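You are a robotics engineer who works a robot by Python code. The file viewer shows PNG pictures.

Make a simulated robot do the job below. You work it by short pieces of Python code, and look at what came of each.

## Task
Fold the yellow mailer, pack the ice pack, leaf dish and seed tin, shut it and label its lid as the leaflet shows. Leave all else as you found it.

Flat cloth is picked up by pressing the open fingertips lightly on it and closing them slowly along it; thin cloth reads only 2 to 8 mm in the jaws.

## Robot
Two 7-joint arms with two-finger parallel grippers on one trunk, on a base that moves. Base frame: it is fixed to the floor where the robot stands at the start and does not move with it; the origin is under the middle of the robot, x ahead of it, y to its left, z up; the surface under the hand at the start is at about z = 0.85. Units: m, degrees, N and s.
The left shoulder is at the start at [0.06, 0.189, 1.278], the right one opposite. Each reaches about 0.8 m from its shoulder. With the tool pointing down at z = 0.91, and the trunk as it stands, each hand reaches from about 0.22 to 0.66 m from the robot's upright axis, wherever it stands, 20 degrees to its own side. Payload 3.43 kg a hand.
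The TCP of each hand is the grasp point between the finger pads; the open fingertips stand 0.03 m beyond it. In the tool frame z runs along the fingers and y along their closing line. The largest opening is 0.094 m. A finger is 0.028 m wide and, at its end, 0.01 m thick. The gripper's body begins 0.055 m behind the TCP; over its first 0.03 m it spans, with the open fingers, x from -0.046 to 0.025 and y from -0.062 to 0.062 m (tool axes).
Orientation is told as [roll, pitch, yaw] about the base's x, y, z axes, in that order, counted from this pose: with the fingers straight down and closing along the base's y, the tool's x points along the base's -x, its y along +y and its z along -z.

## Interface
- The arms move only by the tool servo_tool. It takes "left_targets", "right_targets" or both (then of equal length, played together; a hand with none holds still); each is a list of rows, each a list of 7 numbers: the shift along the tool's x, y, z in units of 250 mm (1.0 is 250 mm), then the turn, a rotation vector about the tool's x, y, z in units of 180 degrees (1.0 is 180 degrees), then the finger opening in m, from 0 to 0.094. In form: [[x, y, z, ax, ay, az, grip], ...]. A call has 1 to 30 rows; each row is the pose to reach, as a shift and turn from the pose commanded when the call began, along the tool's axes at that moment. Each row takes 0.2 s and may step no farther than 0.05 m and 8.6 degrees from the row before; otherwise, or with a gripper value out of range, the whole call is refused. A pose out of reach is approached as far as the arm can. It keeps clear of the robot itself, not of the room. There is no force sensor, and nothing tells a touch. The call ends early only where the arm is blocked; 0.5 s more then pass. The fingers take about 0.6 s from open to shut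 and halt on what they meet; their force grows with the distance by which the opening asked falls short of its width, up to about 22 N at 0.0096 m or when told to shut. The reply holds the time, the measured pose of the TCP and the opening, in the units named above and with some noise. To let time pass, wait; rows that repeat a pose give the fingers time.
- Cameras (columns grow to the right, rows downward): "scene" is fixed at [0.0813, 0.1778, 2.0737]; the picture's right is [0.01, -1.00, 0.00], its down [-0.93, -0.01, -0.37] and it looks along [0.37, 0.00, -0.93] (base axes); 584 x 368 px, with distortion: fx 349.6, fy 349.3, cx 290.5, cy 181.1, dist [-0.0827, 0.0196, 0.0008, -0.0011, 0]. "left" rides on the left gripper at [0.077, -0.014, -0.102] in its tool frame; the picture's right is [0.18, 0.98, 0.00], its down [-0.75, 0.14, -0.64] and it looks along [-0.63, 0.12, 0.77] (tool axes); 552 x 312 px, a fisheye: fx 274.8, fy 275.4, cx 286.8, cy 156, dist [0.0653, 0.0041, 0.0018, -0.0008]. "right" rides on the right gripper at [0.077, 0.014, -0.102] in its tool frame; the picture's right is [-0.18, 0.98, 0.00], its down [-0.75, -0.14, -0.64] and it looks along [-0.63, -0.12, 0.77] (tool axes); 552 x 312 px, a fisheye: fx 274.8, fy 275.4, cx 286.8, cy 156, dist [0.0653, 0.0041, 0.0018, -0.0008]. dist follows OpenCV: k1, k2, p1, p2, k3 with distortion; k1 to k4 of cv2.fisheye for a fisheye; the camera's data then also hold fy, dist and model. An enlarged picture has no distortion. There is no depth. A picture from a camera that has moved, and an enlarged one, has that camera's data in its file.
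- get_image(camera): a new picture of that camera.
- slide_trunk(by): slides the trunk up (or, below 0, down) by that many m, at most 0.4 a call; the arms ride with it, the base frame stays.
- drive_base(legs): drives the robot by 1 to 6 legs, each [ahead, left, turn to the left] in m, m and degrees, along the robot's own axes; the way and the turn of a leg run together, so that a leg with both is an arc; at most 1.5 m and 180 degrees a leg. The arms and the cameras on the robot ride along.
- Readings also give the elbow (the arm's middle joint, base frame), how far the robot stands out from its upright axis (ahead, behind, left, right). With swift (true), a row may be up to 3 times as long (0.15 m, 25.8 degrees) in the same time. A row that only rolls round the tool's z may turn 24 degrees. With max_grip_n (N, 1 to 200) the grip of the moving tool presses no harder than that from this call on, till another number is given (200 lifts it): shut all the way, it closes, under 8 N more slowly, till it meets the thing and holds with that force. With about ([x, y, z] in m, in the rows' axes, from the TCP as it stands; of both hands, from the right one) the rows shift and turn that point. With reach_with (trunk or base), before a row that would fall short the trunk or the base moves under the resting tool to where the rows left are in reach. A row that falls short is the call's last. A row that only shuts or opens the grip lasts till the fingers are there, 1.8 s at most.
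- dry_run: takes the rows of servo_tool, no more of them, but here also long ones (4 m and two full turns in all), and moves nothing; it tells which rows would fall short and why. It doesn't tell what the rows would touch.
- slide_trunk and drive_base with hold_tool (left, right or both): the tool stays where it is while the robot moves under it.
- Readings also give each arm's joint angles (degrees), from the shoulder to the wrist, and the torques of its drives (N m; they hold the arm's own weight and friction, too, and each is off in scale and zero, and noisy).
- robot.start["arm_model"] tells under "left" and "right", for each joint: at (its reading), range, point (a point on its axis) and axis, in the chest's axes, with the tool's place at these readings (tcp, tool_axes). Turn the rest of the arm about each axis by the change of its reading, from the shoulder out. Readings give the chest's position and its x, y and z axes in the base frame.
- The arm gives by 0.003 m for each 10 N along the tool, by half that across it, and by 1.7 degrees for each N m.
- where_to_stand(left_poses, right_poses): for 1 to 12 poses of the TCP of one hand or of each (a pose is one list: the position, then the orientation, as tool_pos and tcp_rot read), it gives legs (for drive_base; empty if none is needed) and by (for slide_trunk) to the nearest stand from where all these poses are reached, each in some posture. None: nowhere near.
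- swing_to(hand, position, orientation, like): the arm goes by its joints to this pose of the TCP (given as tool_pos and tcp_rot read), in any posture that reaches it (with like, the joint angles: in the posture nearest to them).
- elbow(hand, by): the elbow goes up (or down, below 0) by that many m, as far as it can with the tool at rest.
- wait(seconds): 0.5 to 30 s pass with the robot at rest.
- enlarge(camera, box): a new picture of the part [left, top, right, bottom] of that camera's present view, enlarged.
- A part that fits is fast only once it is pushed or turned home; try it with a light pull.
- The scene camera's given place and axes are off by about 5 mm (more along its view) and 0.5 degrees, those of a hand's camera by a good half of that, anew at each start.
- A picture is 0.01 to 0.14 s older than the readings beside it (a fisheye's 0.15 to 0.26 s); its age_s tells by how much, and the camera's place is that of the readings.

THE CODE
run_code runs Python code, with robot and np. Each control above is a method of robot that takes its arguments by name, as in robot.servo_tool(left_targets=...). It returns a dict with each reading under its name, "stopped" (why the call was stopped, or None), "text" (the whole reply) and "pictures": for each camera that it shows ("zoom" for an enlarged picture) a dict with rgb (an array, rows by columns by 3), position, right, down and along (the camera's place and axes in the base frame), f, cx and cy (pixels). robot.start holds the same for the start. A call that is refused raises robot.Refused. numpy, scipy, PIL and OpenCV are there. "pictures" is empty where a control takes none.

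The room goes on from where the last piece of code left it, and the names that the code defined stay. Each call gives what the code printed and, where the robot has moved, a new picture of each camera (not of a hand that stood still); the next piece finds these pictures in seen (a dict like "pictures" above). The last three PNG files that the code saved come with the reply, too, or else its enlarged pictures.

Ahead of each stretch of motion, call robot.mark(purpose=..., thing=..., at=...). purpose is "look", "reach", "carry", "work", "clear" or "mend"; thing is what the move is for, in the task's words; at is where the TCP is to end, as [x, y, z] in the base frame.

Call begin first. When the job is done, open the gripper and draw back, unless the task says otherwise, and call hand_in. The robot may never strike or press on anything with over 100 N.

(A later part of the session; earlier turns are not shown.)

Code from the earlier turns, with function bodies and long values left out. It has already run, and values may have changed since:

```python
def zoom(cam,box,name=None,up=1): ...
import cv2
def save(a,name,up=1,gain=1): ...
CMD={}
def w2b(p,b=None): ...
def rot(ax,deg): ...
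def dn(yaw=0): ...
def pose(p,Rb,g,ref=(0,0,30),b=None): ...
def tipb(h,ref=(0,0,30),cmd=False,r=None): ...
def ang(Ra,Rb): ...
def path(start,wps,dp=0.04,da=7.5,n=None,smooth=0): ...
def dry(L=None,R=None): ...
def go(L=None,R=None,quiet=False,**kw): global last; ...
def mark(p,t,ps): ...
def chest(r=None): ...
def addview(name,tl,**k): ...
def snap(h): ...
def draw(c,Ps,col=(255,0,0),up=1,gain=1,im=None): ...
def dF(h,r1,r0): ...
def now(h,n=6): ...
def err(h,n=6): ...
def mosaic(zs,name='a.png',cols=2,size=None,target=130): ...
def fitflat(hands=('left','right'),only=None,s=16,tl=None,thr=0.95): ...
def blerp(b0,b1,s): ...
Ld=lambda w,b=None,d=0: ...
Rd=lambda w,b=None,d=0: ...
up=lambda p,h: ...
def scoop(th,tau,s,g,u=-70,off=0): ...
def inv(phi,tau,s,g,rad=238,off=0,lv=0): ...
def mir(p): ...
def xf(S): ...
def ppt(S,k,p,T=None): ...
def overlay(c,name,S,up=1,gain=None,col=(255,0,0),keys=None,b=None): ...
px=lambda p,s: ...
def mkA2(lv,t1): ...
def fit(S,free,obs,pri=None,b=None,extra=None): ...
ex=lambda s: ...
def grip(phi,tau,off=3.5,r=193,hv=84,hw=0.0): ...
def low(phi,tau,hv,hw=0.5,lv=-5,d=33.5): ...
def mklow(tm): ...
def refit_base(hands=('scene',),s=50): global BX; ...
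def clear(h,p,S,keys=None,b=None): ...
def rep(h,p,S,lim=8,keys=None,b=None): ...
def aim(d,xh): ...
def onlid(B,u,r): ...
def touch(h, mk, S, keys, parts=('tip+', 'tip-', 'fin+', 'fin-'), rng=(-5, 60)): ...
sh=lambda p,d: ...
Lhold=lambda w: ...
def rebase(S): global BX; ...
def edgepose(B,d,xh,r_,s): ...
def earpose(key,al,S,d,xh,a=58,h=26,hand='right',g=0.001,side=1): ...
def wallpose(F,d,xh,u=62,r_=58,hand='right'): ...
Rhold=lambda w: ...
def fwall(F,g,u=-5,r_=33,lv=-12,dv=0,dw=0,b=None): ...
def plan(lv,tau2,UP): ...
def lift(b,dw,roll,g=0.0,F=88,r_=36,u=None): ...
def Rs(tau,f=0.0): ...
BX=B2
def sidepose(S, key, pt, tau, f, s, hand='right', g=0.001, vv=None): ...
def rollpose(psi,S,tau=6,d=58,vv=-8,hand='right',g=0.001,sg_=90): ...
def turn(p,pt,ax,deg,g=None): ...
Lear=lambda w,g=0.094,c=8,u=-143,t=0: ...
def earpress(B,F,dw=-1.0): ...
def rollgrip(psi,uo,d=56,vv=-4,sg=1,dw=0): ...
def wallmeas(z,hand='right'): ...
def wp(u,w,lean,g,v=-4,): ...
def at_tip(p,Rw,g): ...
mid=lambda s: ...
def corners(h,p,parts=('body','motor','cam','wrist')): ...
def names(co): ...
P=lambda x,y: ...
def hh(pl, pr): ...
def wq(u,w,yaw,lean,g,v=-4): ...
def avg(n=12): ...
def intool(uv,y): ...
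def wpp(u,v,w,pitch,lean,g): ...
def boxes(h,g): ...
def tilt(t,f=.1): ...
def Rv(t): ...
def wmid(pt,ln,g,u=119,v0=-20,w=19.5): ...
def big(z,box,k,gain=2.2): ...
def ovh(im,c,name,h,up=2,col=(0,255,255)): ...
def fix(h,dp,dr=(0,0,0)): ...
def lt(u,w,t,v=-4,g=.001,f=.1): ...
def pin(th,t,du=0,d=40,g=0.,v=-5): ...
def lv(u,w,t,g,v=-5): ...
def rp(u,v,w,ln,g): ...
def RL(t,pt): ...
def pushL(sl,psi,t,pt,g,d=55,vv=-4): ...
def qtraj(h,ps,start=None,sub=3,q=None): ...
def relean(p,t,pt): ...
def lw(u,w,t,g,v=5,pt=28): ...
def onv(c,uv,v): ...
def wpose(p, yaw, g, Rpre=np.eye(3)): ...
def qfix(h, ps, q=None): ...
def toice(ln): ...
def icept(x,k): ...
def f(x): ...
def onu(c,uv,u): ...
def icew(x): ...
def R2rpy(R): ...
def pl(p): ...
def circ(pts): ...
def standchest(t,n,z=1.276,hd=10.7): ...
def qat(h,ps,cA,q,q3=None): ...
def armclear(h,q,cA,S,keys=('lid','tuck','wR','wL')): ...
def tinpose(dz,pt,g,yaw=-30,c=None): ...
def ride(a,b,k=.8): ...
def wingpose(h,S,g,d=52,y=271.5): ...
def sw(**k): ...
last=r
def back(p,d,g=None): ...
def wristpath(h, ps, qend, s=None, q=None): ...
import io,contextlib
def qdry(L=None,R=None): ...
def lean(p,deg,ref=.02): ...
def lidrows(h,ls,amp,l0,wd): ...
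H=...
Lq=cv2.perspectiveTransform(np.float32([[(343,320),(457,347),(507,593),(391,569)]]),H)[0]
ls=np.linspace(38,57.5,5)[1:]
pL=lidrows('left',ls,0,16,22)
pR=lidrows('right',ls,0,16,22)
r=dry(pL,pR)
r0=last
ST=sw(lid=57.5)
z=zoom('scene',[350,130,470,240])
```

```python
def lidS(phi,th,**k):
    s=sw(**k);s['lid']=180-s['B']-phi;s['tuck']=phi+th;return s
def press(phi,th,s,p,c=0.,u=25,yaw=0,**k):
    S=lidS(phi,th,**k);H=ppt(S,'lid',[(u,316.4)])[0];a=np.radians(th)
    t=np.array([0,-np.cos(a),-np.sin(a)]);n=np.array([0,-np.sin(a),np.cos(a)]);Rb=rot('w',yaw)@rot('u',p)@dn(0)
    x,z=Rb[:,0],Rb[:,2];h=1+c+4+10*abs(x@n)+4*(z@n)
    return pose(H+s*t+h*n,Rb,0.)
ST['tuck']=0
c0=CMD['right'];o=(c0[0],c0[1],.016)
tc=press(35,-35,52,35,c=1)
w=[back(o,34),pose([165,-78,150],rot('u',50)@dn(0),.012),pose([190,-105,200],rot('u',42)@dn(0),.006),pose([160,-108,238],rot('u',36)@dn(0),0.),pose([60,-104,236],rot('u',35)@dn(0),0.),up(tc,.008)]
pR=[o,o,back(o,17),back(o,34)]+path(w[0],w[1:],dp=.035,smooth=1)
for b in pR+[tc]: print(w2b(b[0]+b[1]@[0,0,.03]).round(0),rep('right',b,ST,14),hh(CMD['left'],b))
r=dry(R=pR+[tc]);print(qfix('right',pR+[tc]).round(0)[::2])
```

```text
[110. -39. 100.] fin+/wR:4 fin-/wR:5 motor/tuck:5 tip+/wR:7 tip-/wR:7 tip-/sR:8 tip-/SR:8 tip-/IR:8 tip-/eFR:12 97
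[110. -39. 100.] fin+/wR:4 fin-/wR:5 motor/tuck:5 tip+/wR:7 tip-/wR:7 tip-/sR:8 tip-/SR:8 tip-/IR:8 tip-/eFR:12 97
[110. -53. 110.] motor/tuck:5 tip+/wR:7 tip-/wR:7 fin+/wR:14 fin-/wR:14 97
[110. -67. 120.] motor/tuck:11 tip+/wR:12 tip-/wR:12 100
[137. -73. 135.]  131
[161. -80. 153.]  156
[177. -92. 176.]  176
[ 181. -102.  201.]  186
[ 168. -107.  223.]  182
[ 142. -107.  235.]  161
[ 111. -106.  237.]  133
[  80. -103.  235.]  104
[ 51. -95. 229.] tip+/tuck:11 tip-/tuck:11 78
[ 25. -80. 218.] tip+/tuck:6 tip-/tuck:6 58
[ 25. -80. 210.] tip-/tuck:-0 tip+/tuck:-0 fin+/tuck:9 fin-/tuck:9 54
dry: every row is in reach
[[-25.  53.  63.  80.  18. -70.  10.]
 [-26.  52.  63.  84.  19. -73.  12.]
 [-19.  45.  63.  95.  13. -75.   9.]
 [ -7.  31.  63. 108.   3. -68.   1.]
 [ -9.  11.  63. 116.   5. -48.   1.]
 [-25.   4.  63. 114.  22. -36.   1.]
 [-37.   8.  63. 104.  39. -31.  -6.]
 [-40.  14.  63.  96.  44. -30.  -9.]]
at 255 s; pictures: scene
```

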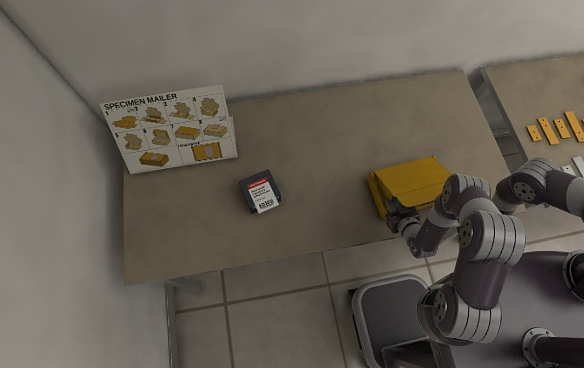

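```python
UT=35
tc=press(35,-35,52,35,c=1.5,u=UT)
w=[back(o,34),pose([165,-78,150],rot('u',50)@dn(0),.012),pose([188,-105,200],rot('u',42)@dn(0),.006),pose([160,-106,236],rot('u',36)@dn(0),0.),pose([70,-98,234],rot('u',35)@dn(0),0.),up(tc,.008)]
pR=[o,o,back(o,17),back(o,34)]+path(w[0],w[1:],dp=.035,smooth=1)+[tc]
r=dry(R=pR);assert 'every row' in r['text']
mark('reach','tuck flap',tc)
go(R=pR,max_grip_n=14)
for cam in('left','right'):
    c=robot.get_image(camera=cam)['pictures'][cam];globals()['c_'+cam]=c
    save(overlay(c,cam,ST,2,keys=['B','lid','tuck','wR','wL','SR','SL','F']),cam+'.png')
z=zoom('scene',[350,130,470,240]);save(overlay(z,'scene',ST,2,keys=['lid','tuck','SL','F']),'s.png')
```

```text
dry: every row is in reach
t 258.8 stopped None chest z 1.3612
  right [ 0.4444 -0.3116  1.0847] [-0.3, -35.2, 14.1] gap 0.0 err [ 0.3 -0.8 -0.4] [-0.2 -0.3  0.1] 
     q [-38.7, 26.2, 44.5, 110.1, 35.3, -36.0, 0.3] tq [0.49, -11.38, -6.63, 0.56, 0.01, -0.56, 0.0]
at 259 s; pictures: scene, right, left.png, right.png, s.png
```

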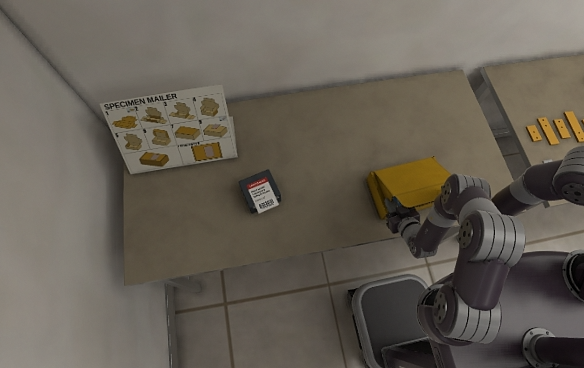

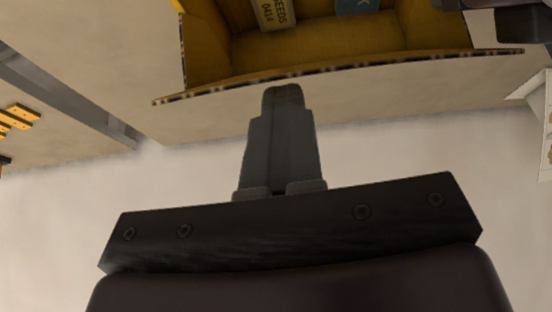

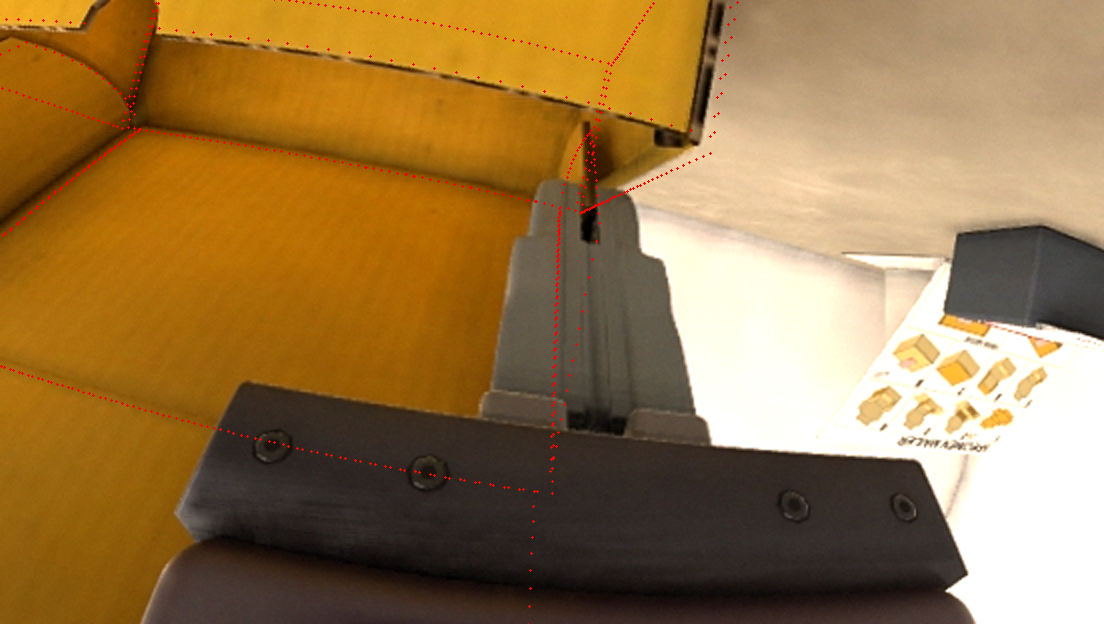

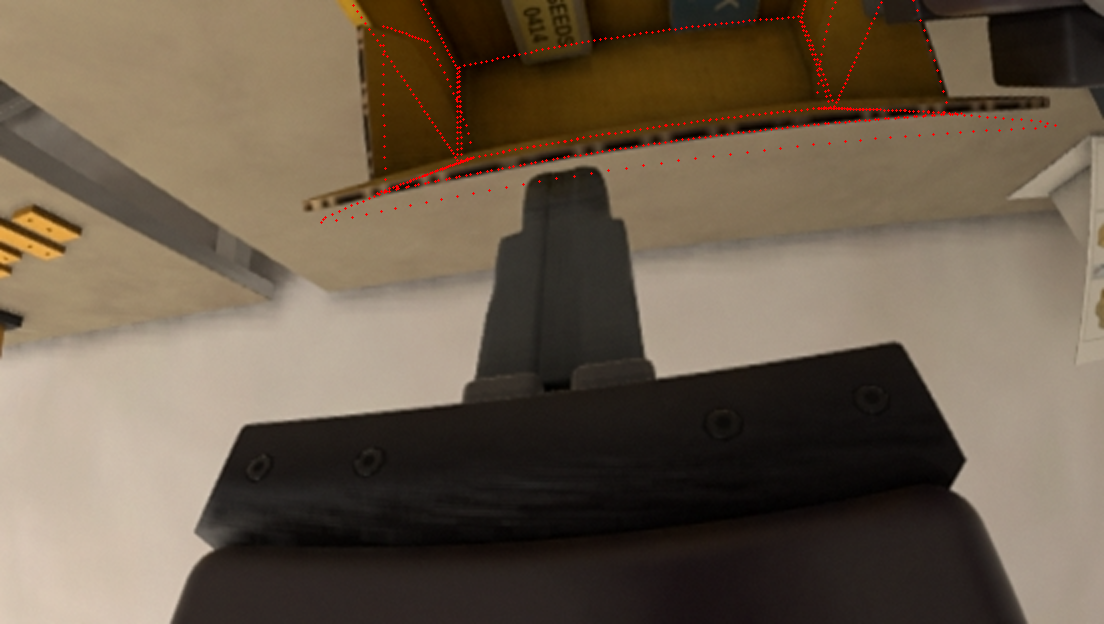

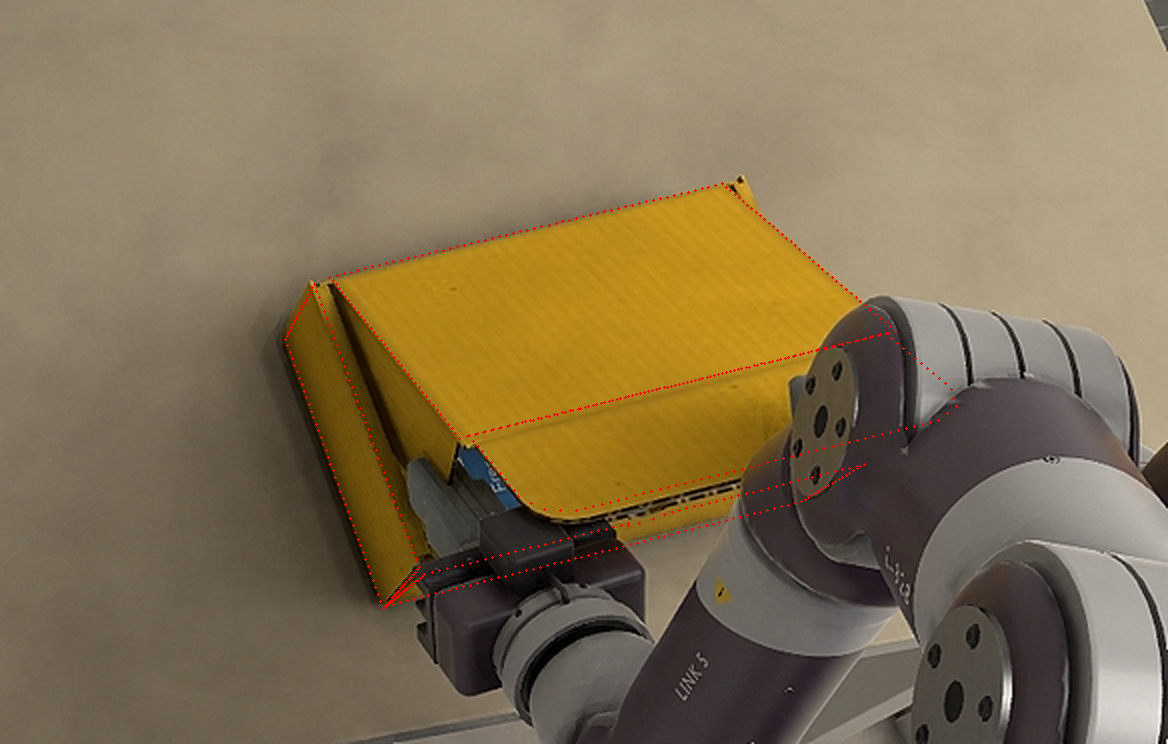

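```python
c0=CMD['left'];o=(c0[0],c0[1],.016)
pL=[o,o,back(o,17),back(o,34)]+path(back(o,34),[pose([-150,-74,132],rot('u',53)@dn(0),.02),pose([-182,-72,150],rot('u',48)@dn(0),.03)],dp=.04)
t2=press(35,-35,52,35,c=-2,u=UT)
pR=[t2]*len(pL)
for b in pL: print(w2b(b[0]+b[1]@[0,0,.03]).round(0),rep('left',b,lidS(38,-26),14))
r=dry(pL,pR);assert 'every row' in r['text']
mark('clear','lid wings',pL[-1])
go(pL,pR)
for cam in('left','right'):
    c=robot.get_image(camera=cam)['pictures'][cam];globals()['c_'+cam]=c
    save(overlay(c,cam,lidS(37,-28),2,keys=['B','lid','tuck','wR','wL','SR','SL','F']),cam+'.png')
z=zoom('scene',[350,130,470,240]);save(z['rgb'],'s.png',2)
```

```text
[-110.  -39.  100.] motor/tuck:2 fin-/wL:4 fin+/wL:5 tip-/wL:7 tip+/wL:7 tip+/sL:8 tip+/SL:8 tip+/IL:8 tip+/eFL:12
[-110.  -39.  100.] motor/tuck:2 fin-/wL:4 fin+/wL:5 tip-/wL:7 tip+/wL:7 tip+/sL:8 tip+/SL:8 tip+/IL:8 tip+/eFL:12
[-110.  -53.  110.] motor/tuck:2 tip-/wL:7 tip+/wL:7 fin-/wL:14
[-110.  -67.  120.] motor/tuck:11 tip-/wL:12 tip+/wL:12
[-135.  -71.  127.] 
[-159.  -73.  137.] 
[-182.  -72.  150.] 
dry: every row is in reach
t 261.4 stopped None chest z 1.3619
  left [ 0.3958 -0.0991  1.0194] [0.2, -48.0, 13.6] gap 0.0297 err [ 1.2  0.4 -0.7] [ 0.1  0.  -0.1] 
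     q [-0.2, 36.9, 66.5, 100.9, 2.8, -72.4, 1.3] tq [0.72, -9.58, -5.42, 0.81, 0.05, -0.85, 0.1]
  right [ 0.4432 -0.3108  1.0809] [-0.3, -35.2, 14.2] gap 0.0 err [ 1.   0.5 -1.3] [-0.2 -0.3  0.2] 
     q [-38.9, 26.4, 45.0, 110.1, 34.9, -36.5, 0.9] tq [0.52, -10.73, -6.21, 0.62, -0.01, -0.5, 0.01]
at 261 s; pictures: scene, left, left.png, right.png, s.png
```

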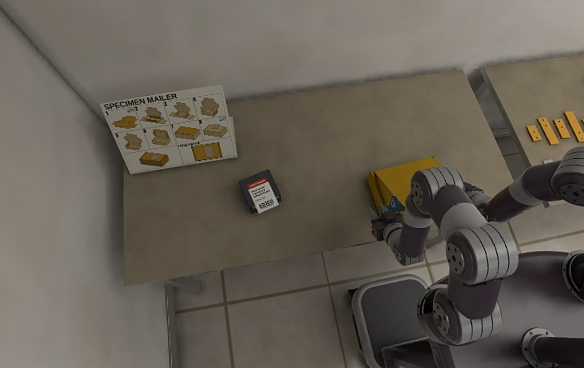

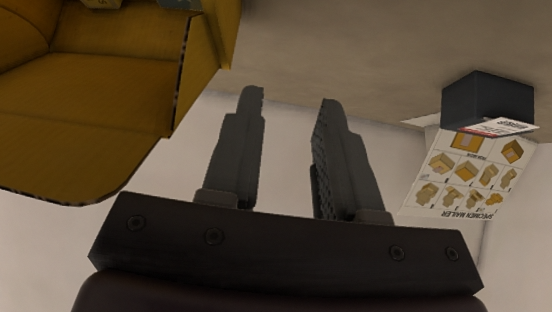

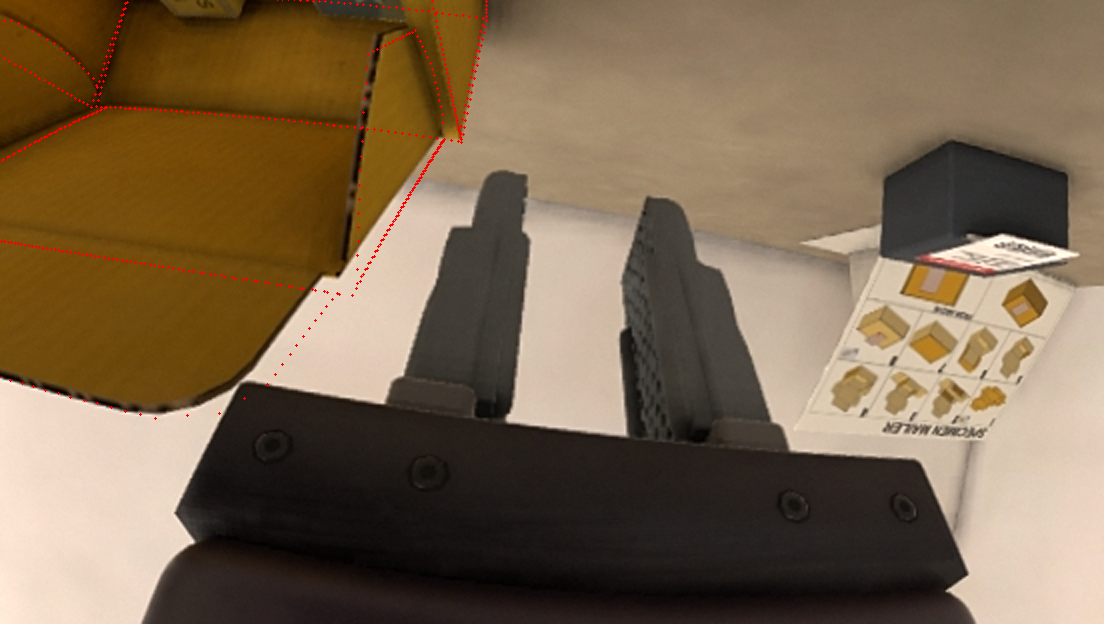

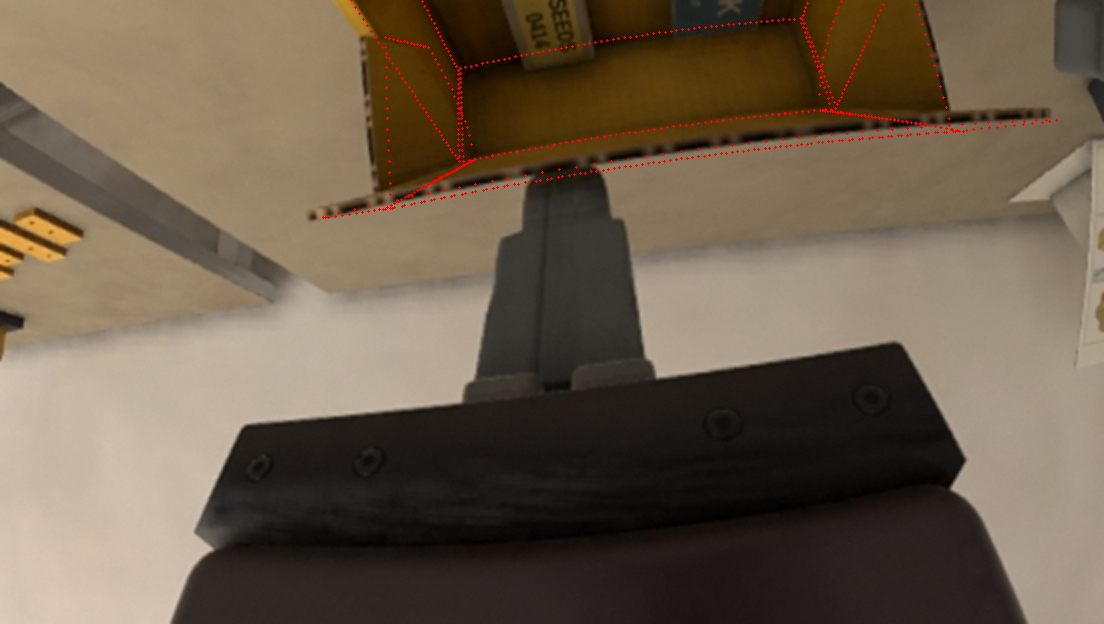

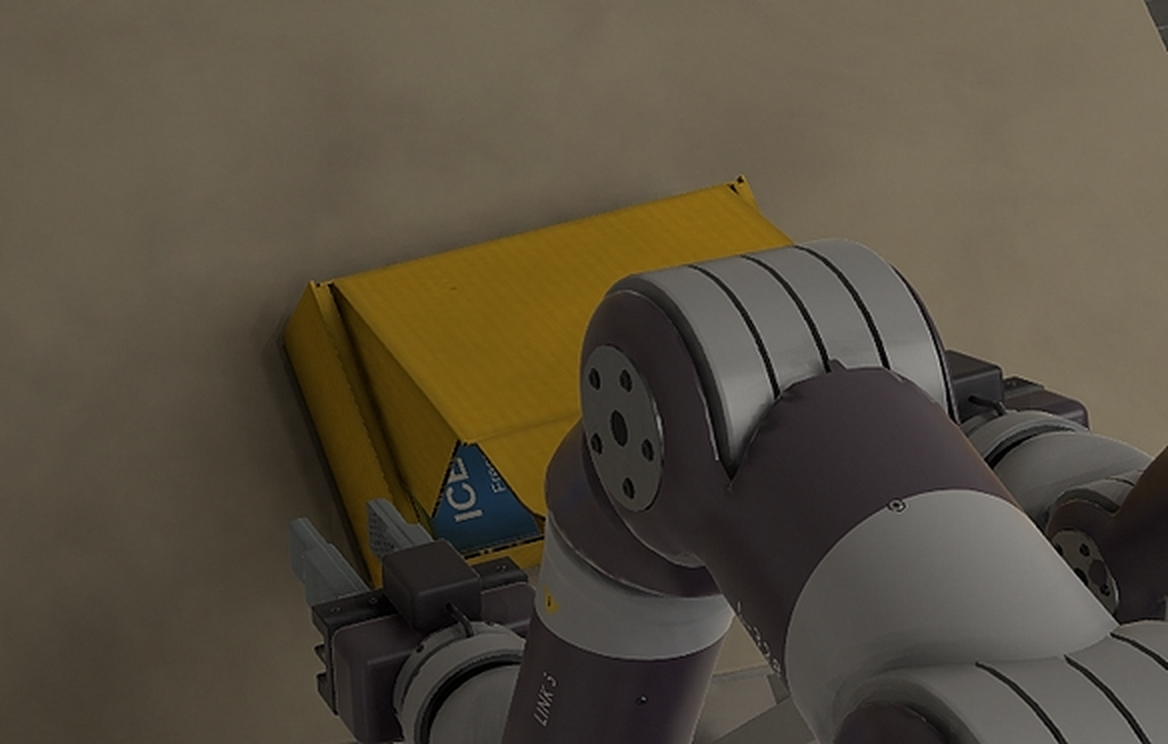

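```python
bs=pose([-5,108,56],dn(0),.088)
qe=qfix('left',[bs],q=[-20,50,30,70,0,35,22])[0];print(qe.round(0))
def tips(st,wps,n=None,dp=.04,smooth=1):
    I=np.eye(3);f=lambda p:(p[0]+p[1]@[0,0,.03]-[0,0,.03],I,p[2])
    return path(f(st),[f(p) for p in wps],dp=dp,n=n,smooth=smooth)
tp=tips(CMD['left'],[pose([-185,10,160],dn(),.05),pose([-120,105,145],dn(),.075),pose([-20,122,105],dn(),.088),bs],n=16)
pL,Q=wristpath('left',tp,qe,s=np.minimum(1,np.arange(1,17)/14));print(Q.round(0)[::2])
pL[-1]=bs
n=len(pL);ph=np.interp(np.arange(1,n+1),[0,11,n],[34.5,0.3,0.3])
pR=[press(f,-f+3,52,35,c=0,u=UT) for f in ph]
pv=CMD['left']
for a,b,f in zip(pL,pR,ph): print(w2b(a[0]+a[1]@[0,0,.03]).round(0),round(ang(pv[1],a[1]),1),rep('left',a,lidS(f+3,-f),20),'|',w2b(b[0]+b[1]@[0,0,.03]).round(0),hh(a,b));pv=a
r=dry(pL,pR)
```

```text
[-17.  97.  18.   5.  -0.  59.  20.]
[[  0.  33.  66.  98.   3. -63.   3.]
 [  1.  28.  66.  89.   2. -44.   5.]
 [ -0.  27.  66.  77.   2. -25.   8.]
 [ -3.  31.  66.  60.   1.  -7.  11.]
 [ -5.  39.  66.  40.   1.  12.  13.]
 [ -9.  50.  66.  17.   1.  31.  16.]
 [-13.  71.  66. -22.   0.  50.  19.]
 [-16.  88.  66. -50.  -0.  59.  20.]]
[-183.  -50.  153.] 2.9  | [ 35. -91. 196.] 102
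[-184.  -27.  155.] 3.0  | [ 35. -97. 186.] 102
[-183.   -5.  158.] 3.0  | [  35. -103.  175.] 103
[-179.   16.  158.] 3.0  | [  35. -108.  165.] 107
[-168.   35.  156.] 3.3  | [  35. -113.  154.] 98
[-156.   53.  153.] 3.3  | [  35. -116.  142.] 93
[-143.   72.  150.] 3.2  | [  35. -120.  131.] 100
[-130.   89.  147.] 3.1  | [  35. -122.  119.] 114
[-114.  103.  142.] 3.3  | [  35. -124.  107.] 129
[-95. 109. 135.] 3.7  | [  35. -126.   95.] 132
[-75. 113. 127.] 3.4  | [  35. -126.   83.] 134
[-54. 116. 119.] 2.2  | [  35. -126.   83.] 133
[-35. 119. 109.] 1.1  | [  35. -126.   83.] 129
[-20. 118.  96.] 2.4  | [  35. -126.   83.] 119
[-11. 114.  77.] 1.6 tip+/lid:12 tip+/B:12 fin+/lid:13 fin+/B:13 tip-/B:14 tip-/lid:14 | [  35. -126.   83.] 112
[ -5. 108.  56.] 15.8 fin+/B:9 fin-/B:9 fin-/lid:9 fin+/lid:9 tip+/B:9 tip-/B:9 tip-/lid:9 tip+/lid:9 | [  35. -126.   83.] 142
dry: every row is in reach
at 261 s; pictures: scene
```

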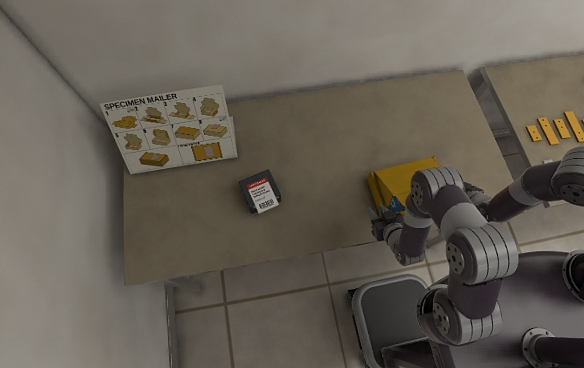

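```python
def bstop(c,p=10,u=-5,dw=17):
    # the fingers' near side stands c mm behind the lid's hinge, their ends dw mm below it
    Rb=rot('u',p)@dn(0);H=ppt(ST,'B',[(u,158)])[0];x,z=Rb[:,0],Rb[:,2]
    return pose(H-(15+c)*x+dw*z,Rb,.088)
bs=bstop(8)
wL_=[pose([-185,15,165],rot('u',10)@dn(0),.055),pose([-120,100,142],rot('u',10)@dn(0),.078),pose([-20,118,108],rot('u',10)@dn(0),.088),bs]
pL=path(CMD['left'],wL_,dp=.04,da=7,smooth=1)
n=len(pL);ph=np.interp(np.arange(1,n+1),[0,n-2,n],[34.5,0.5,0.5])
pR=[press(f,-f+3,52,35,c=0,u=UT) for f in ph]
for a,b,f in zip(pL,pR,ph): print(w2b(a[0]+a[1]@[0,0,.03]).round(0),rep('left',a,lidS(f+3,-f),20),'|',w2b(b[0]+b[1]@[0,0,.03]).round(0),hh(a,b))
r=dry(pL,pR);print(qfix('left',pL,q=np.r_[last['left_joint angles'][:2],30,last['left_joint angles'][3:]]).round(0)[::2])
print(rep('left',bstop(0),lidS(30,75),30))
```

```text
[-183.  -55.  152.]  | [ 35. -91. 195.] 103
[-183.  -39.  154.]  | [ 35. -98. 184.] 103
[-184.  -23.  157.]  | [  35. -104.  172.] 109
[-184.   -7.  160.]  | [  35. -110.  160.] 123
[-181.   10.  162.]  | [  35. -114.  148.] 124
[-169.   34.  159.]  | [  35. -118.  136.] 128
[-148.   64.  152.]  | [  35. -122.  123.] 133
[-121.   90.  143.]  | [  35. -124.  110.] 142
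[-88. 105. 131.]  | [  35. -125.   97.] 138
[-53. 112. 118.]  | [  35. -126.   84.] 133
[-23. 114.  97.]  | [  35. -126.   84.] 129
[ -5. 110.  65.] tip+/lid:8 tip-/B:8 tip-/lid:8 tip+/B:8 fin-/lid:9 fin+/lid:9 fin-/B:9 fin+/B:9 | [  35. -126.   84.] 119
dry: every row is in reach
[[  1.  54.  30. 123.   2. -68.   1.]
 [  2.  44.  30. 112.   1. -33.   0.]
 [  2.  42.  30.  95.  16.  -1. -15.]
 [ -3.  49.  30.  74.  -4.  16.   9.]
 [ -9.  59.  30.  55.  -5.  26.  16.]
 [-16.  71.  30.  36.  -6.  34.  24.]]
tip-/B:-0 tip+/B:-0 tip-/lid:-0 tip+/lid:-0 fin-/lid:3 fin+/lid:3 fin+/B:3 fin-/B:3 cam/lid:17 cam/tuck:27
at 261 s; pictures: scene
```

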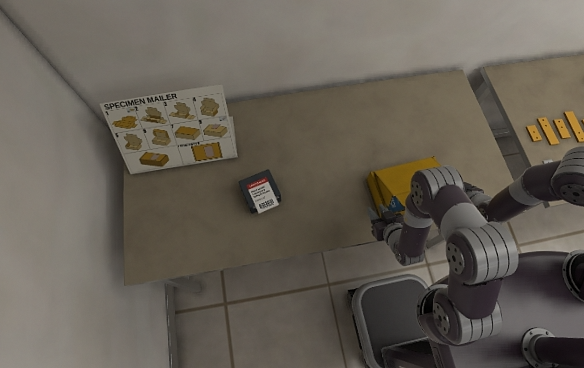

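```python
assert 'every row' in r['text']
mark('work','mailer lid',pR[-1]);r0=last
go(pL,pR);ST=lidS(0.5,2);print(dF('right',last,r0),tipb('left'),tipb('right'))
for cam in('left','right'):
    c=robot.get_image(camera=cam)['pictures'][cam];globals()['c_'+cam]=c
    save(overlay(c,cam,ST,2,keys=['B','lid','tuck','SR','SL','F']),cam+'.png')
z=zoom('scene',[350,130,470,240]);save(overlay(z,'scene',ST,2,keys=['lid','tuck','SL','F']),'s.png')
```

```text
t 265.4 stopped None chest z 1.3605
  left [ 0.6292 -0.225   0.9413] [0.4, -9.8, 13.8] gap 0.0874 err [-1.1 -1.3 -3.4] [0.3 0.3 0. ] 
     q [-18.3, 86.6, 2.4, 53.4, -8.3, 28.7, 28.4] tq [1.06, -18.13, -9.82, -3.63, 0.02, -0.34, -0.05]
  right [ 0.3979 -0.3242  0.9595] [-0.3, -35.2, 14.2] gap 0.0 err [-1.  -2.2  0.9] [-0.2 -0.3  0.2] 
     q [-45.7, 48.2, 55.1, 92.8, 31.9, -48.2, 14.0] tq [0.71, -11.31, -4.53, 1.45, 0.11, -0.29, -0.01]
[ 1.0268 -3.477   4.0225] [ -4.1826 108.5314  61.7385] [  36.9757 -127.6112   84.986 ]
at 265 s; pictures: scene, right, left, left.png, right.png, s.png
```

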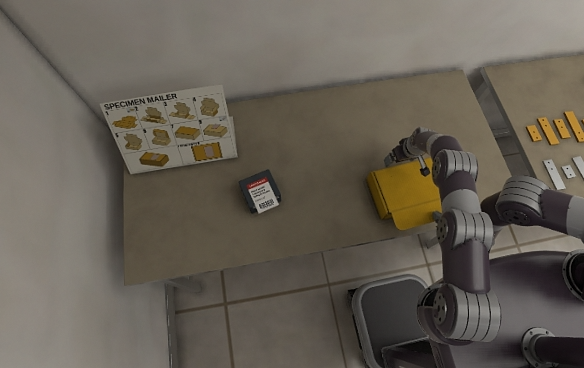

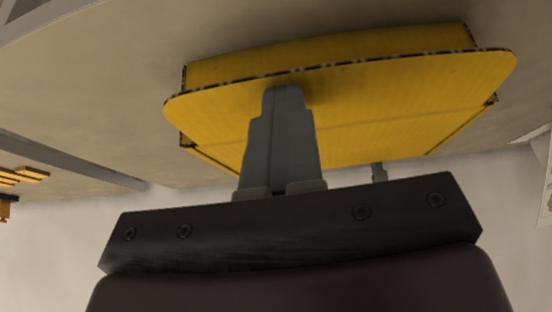

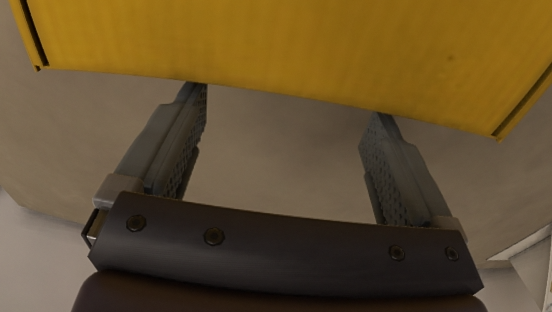

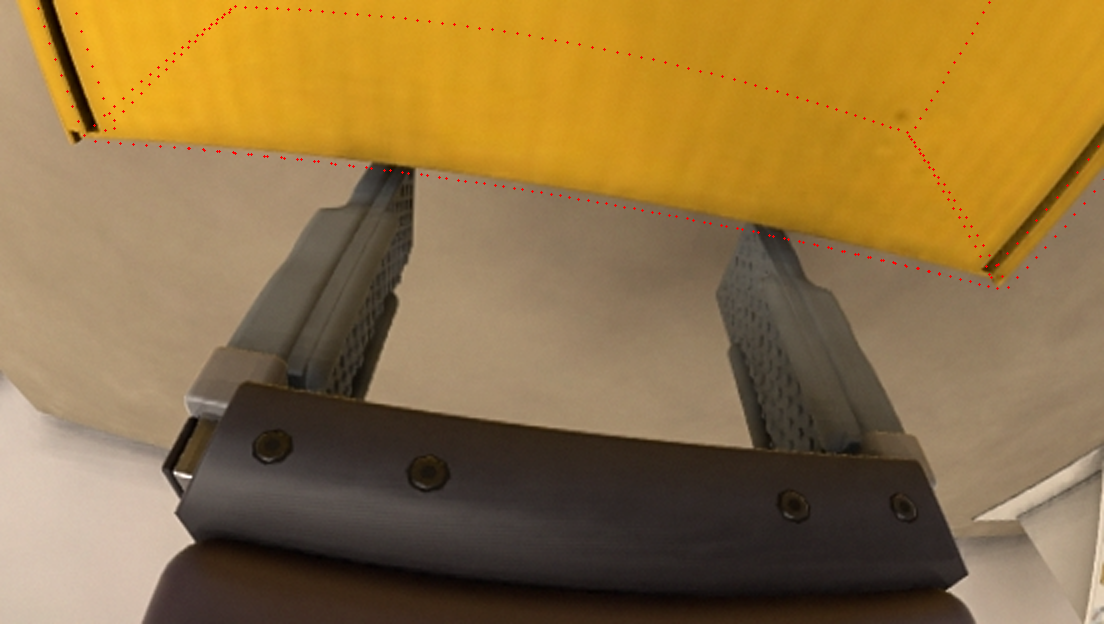

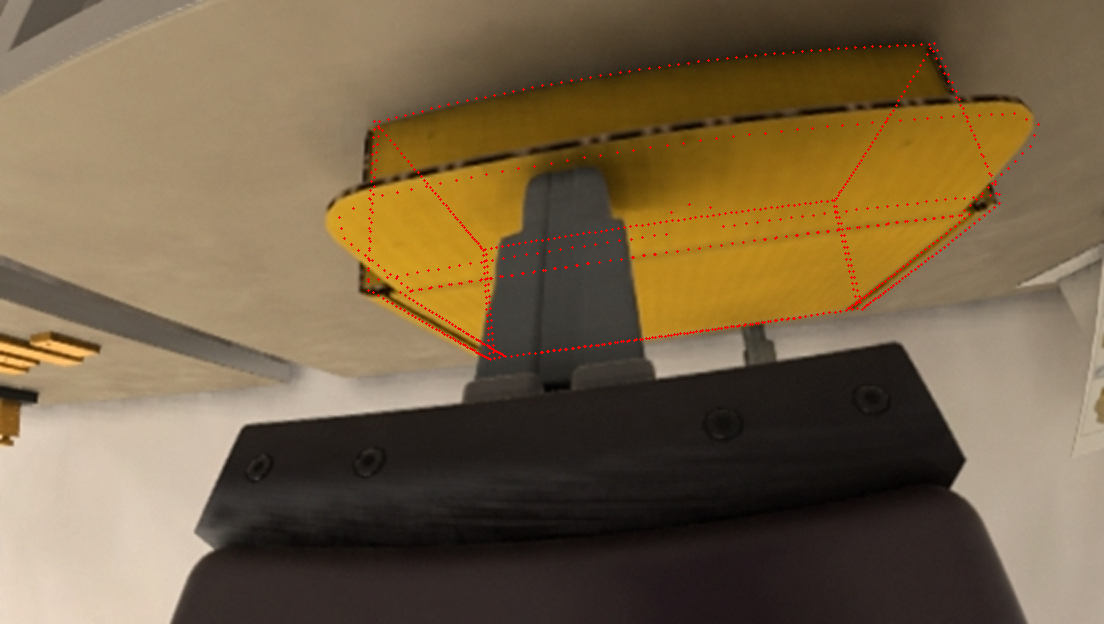

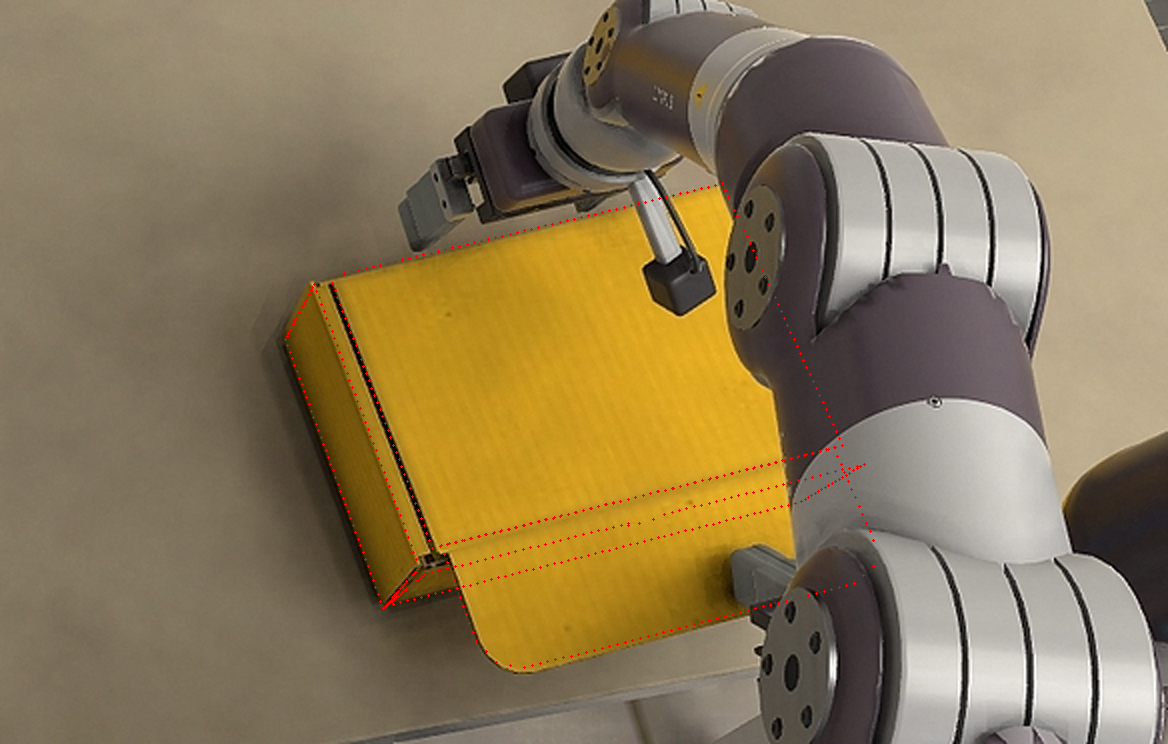

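```python
oR=[(c_right,'right',P(375,122),'F',(122,-81)),(c_right,'right',P(932,43),'F',(-122,-81)),(c_right,'right',P(363,290),'F',(122,-157)),(c_right,'right',P(992,199),'F',(-122,-157)),(c_right,'right',P(392,290),'lid',(114,316.4)),(c_right,'right',P(972,211),'lid',(-114,316.4))]
oL=[(c_left,'left',P(98,131),'lid',(114,158)),(c_left,'left',P(983,269),'lid',(-114,158)),(c_left,'left',P(79,134),'B',(122,158)),(c_left,'left',P(1000,277),'B',(-122,158))]
fr=['du','dv','yaw','B','F','lid']
S1=fit(ST,fr,oL+oR,pri={'B':3,'F':3});S2=fit(ST,fr,oR,pri={'B':2,'F':3});S3=fit(ST,['du','yaw','B'],oL,pri={'B':3,'F':3})
for S in(S1,S2,S3): print(ppt(S,'lid',[(0,158),(0,316.4)]).round(1).tolist(),ppt(S,'F',[(30,-157)]).round(1))
z=zoom('right',[160,90,230,165],'a.png',2);z=zoom('right',[460,60,530,130],'b.png',2)
```

```text
{'du': 2.2, 'dv': -1.5, 'yaw': -0.0, 'B': 89.4, 'F': 89.3, 'lid': 90.1} res [2.4 1.1 2.  0.4 1.1 2.7 2.7 0.7 0.6 0.9]
{'du': 1.1, 'dv': -1.5, 'yaw': 0.3, 'B': 89.1, 'F': 89.4, 'lid': 90.4} res [0.6 2.3 2.9 0.9 0.4 0.5]
{'du': 4.3, 'yaw': 0.6, 'B': 90.3} res [1.2 0.7 0.7 0.9]
[[2.2, 80.4, 78.0], [2.1, -78.0, 79.5]] [[ 32.1 -83.4  77. ]]
[[1.1, 80.7, 78.0], [1.8, -77.7, 79.4]] [[ 31.8 -83.2  77. ]]
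[[4.3, 80.5, 78.0], [5.9, -77.7, 71.4]] [[ 36.  -85.5  76.9]]
at 265 s; pictures: a.png, b.png
```

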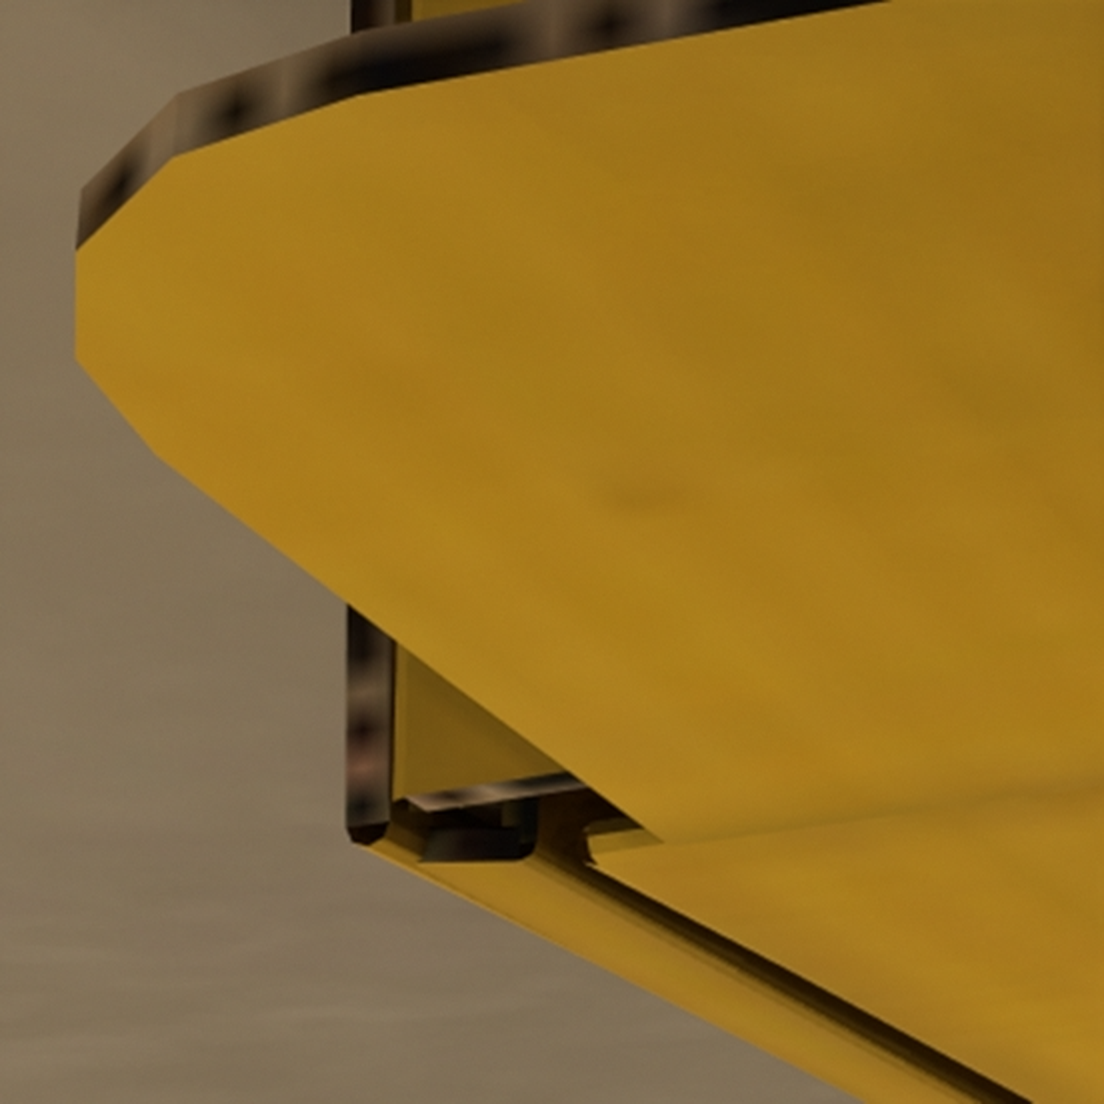

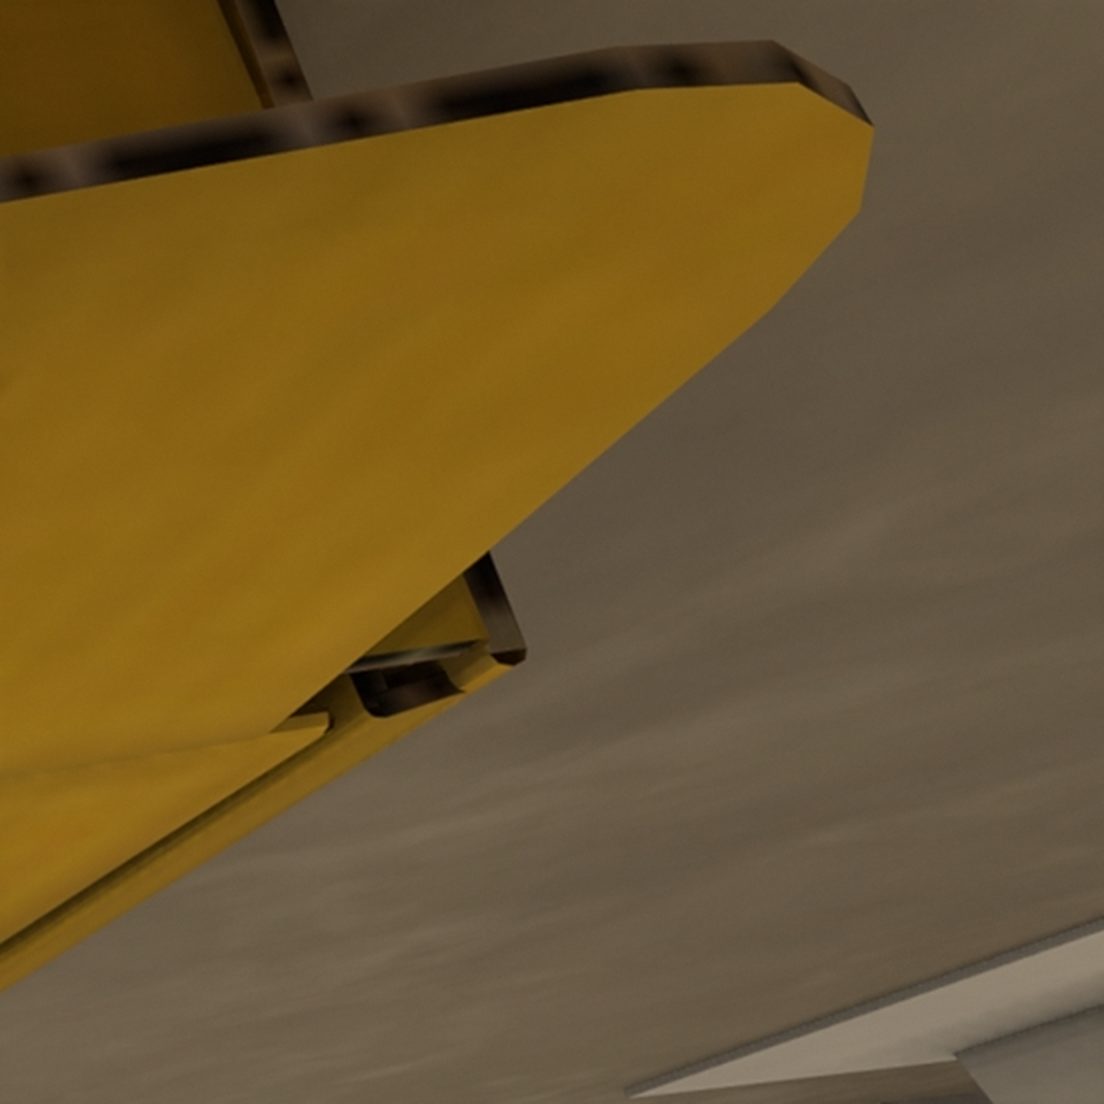

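```python
ST=rebase(S1);ST=lidS(0.6,2);print(BX,ST)
E=ppt(ST,'F',[(UT,-157)])[0]+[0,-1,0]
def gapE(phi,th):
    H=ppt(lidS(phi,th),'lid',[(UT,316.4)])[0];a=np.radians(th);n=np.array([0,-np.sin(a),np.cos(a)]);t=np.array([0,-np.cos(a),-np.sin(a)])
    return round((H-E)@n-1,1),round((E-H)@t,1),ppt(lidS(phi,th),'tuck',[(UT,387)])[0][1:].round(1)
seq=[(0.6,2),(0.7,10),(0.9,20),(1.2,30),(1.8,40),(2.7,49),(4,57),(6.5,64),(11,69),(17,70.5),(22,70.5),(26.5,72),(29,77),(29,83),(26,85.5),(22.5,86),(20,86)]
for f,t in seq:
    p=press(f,t,52,35,u=UT);print(f,t,gapE(f,t),w2b(p[0]+p[1]@[0,0,.03]).round(0),rep('right',p,lidS(f,t),12,keys=['F']),hh(bstop(1),p))
pR=[press(f,t,52,35,u=UT) for f,t in seq[1:8]]
fix('left',(-.7,-.8,-2));pL=[bstop(3),bstop(1)]
r=dry(pL,pR+[press(f,t,52,35,u=UT) for f,t in seq[8:]]);assert 'every row' in r['text']
mark('work','tuck flap',pR[-1]);r0=last
go(pL,pR);ST=lidS(*seq[7]);print(dF('left',last,r0),dF('right',last,r0),tipb('left'),tipb('right'))
def look(S,keys=('B','lid','tuck','SR','SL','F'),sc=True):
    for cam in('left','right'):
        c=robot.get_image(camera=cam)['pictures'][cam];globals()['c_'+cam]=c
        save(overlay(c,cam,S,2,keys=keys),cam+'.png')
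    if sc:
        z=zoom('scene',[350,130,470,240]);globals()['c_sz']=z;save(overlay(z,'scene',S,2,keys=['lid','tuck','SL','F']),'s.png')
look(ST)
```

```text
{'c': array([ 0.5288, -0.2561]), 'a': 13.83875069911991} {'B': 89.36699013576714, 'F': 89.28984085693921, 'wR': np.float64(94.0), 'du': 0, 'dv': 0, 'yaw': 0, 'lid': 90.03300986423287, 'eBR': 90, 'eFR': 90, 'eBL': 90, 'eFL': 90, 'SR': 90, 'sR': 90, 'IR': 90, 'SL': 90, 'sL': 90, 'IL': 90, 'wL': np.float64(94.0), 'tuck': 2.6}
0.6 2 (np.float64(1.4), np.float64(6.5), array([-147.1,   77.2])) [  35. -129.   85.]  112
0.7 10 (np.float64(0.8), np.float64(6.8), array([-146.1,   67.7])) [  35. -129.   76.]  113
0.9 20 (np.float64(0.1), np.float64(7.2), array([-142.9,   56.3])) [  35. -127.   66.]  113
1.2 30 (np.float64(-0.5), np.float64(7.7), array([-137.7,   46. ])) [  35. -122.   57.]  111
1.8 40 (np.float64(-0.6), np.float64(8.8), array([-130.6,   37.6])) [  35. -118.   51.]  107
2.7 49 (np.float64(-0.4), np.float64(10.7), array([-122.7,   32.2])) [  35. -113.   49.]  103
4 57 (np.float64(-0.1), np.float64(13.8), array([-114.6,   29.8])) [  35. -109.   48.]  99
6.5 64 (np.float64(0.6), np.float64(20.3), array([-106.5,   32.5])) [  35. -104.   52.] tip-/F:10 tip+/F:10 93
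11 69 (np.float64(1.5), np.float64(32.5), array([-98.9,  42.3])) [ 35. -99.  62.] tip+/F:5 tip-/F:5 87
17 70.5 (np.float64(2.2), np.float64(49.0), array([-93.2,  57.8])) [ 35. -94.  78.] tip-/F:7 tip+/F:7 79
22 70.5 (np.float64(2.2), np.float64(62.9), array([-88.6,  70.8])) [ 35. -89.  91.]  72
26.5 72 (np.float64(-0.8), np.float64(75.3), array([-81.7,  81.5])) [ 35. -83. 102.]  65
29 77 (np.float64(-9.1), np.float64(81.7), array([-72.6,  86. ])) [ 35. -77. 106.]  58
29 83 (np.float64(-17.6), np.float64(80.4), array([-65.3,  84.7])) [ 35. -73. 104.]  54
26 85.5 (np.float64(-17.8), np.float64(72.0), array([-66.1,  77.1])) [ 35. -75.  96.] tip-/F:11 tip+/F:11 57
22.5 86 (np.float64(-15.1), np.float64(62.8), array([-69.4,  68.2])) [ 35. -78.  87.] tip-/F:6 tip+/F:6 62
20 86 (np.float64(-13.1), np.float64(56.2), array([-71.9,  61.7])) [ 35. -81.  81.] tip-/F:2 tip+/F:2 65
dry: every row is in reach
t 267.1 stopped None chest z 1.3603
  left [ 0.6247 -0.2265  0.9433] [0.1, -10.2, 14.6] gap 0.0874 err [ 4.5  1.9 -0.3] [ 0.1 -0.2  0.8] 
     q [-18.8, 84.6, 3.6, 55.8, -9.1, 26.7, 30.5] tq [-0.92, -14.26, -6.01, -0.54, -0.03, 1.09, -0.45]
  right [ 0.4159 -0.3225  0.9253] [-0.6, -34.7, 14.3] gap 0.0 err [-3.6 -3.4 -1.2] [-0.6  0.2  0.1] 
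     q [-41.9, 55.6, 53.6, 85.3, 29.7, -46.9, 11.7] tq [2.29, -15.25, -7.44, -0.71, 0.55, -1.78, -0.01]
[-0.5684 -6.3592 -2.1617] [1.0829 5.5661 4.605 ] [ -5.9336 105.4611  63.7742] [  37.6364 -108.4722   50.637 ]
at 267 s; pictures: scene, right, left, left.png, right.png, s.png
```

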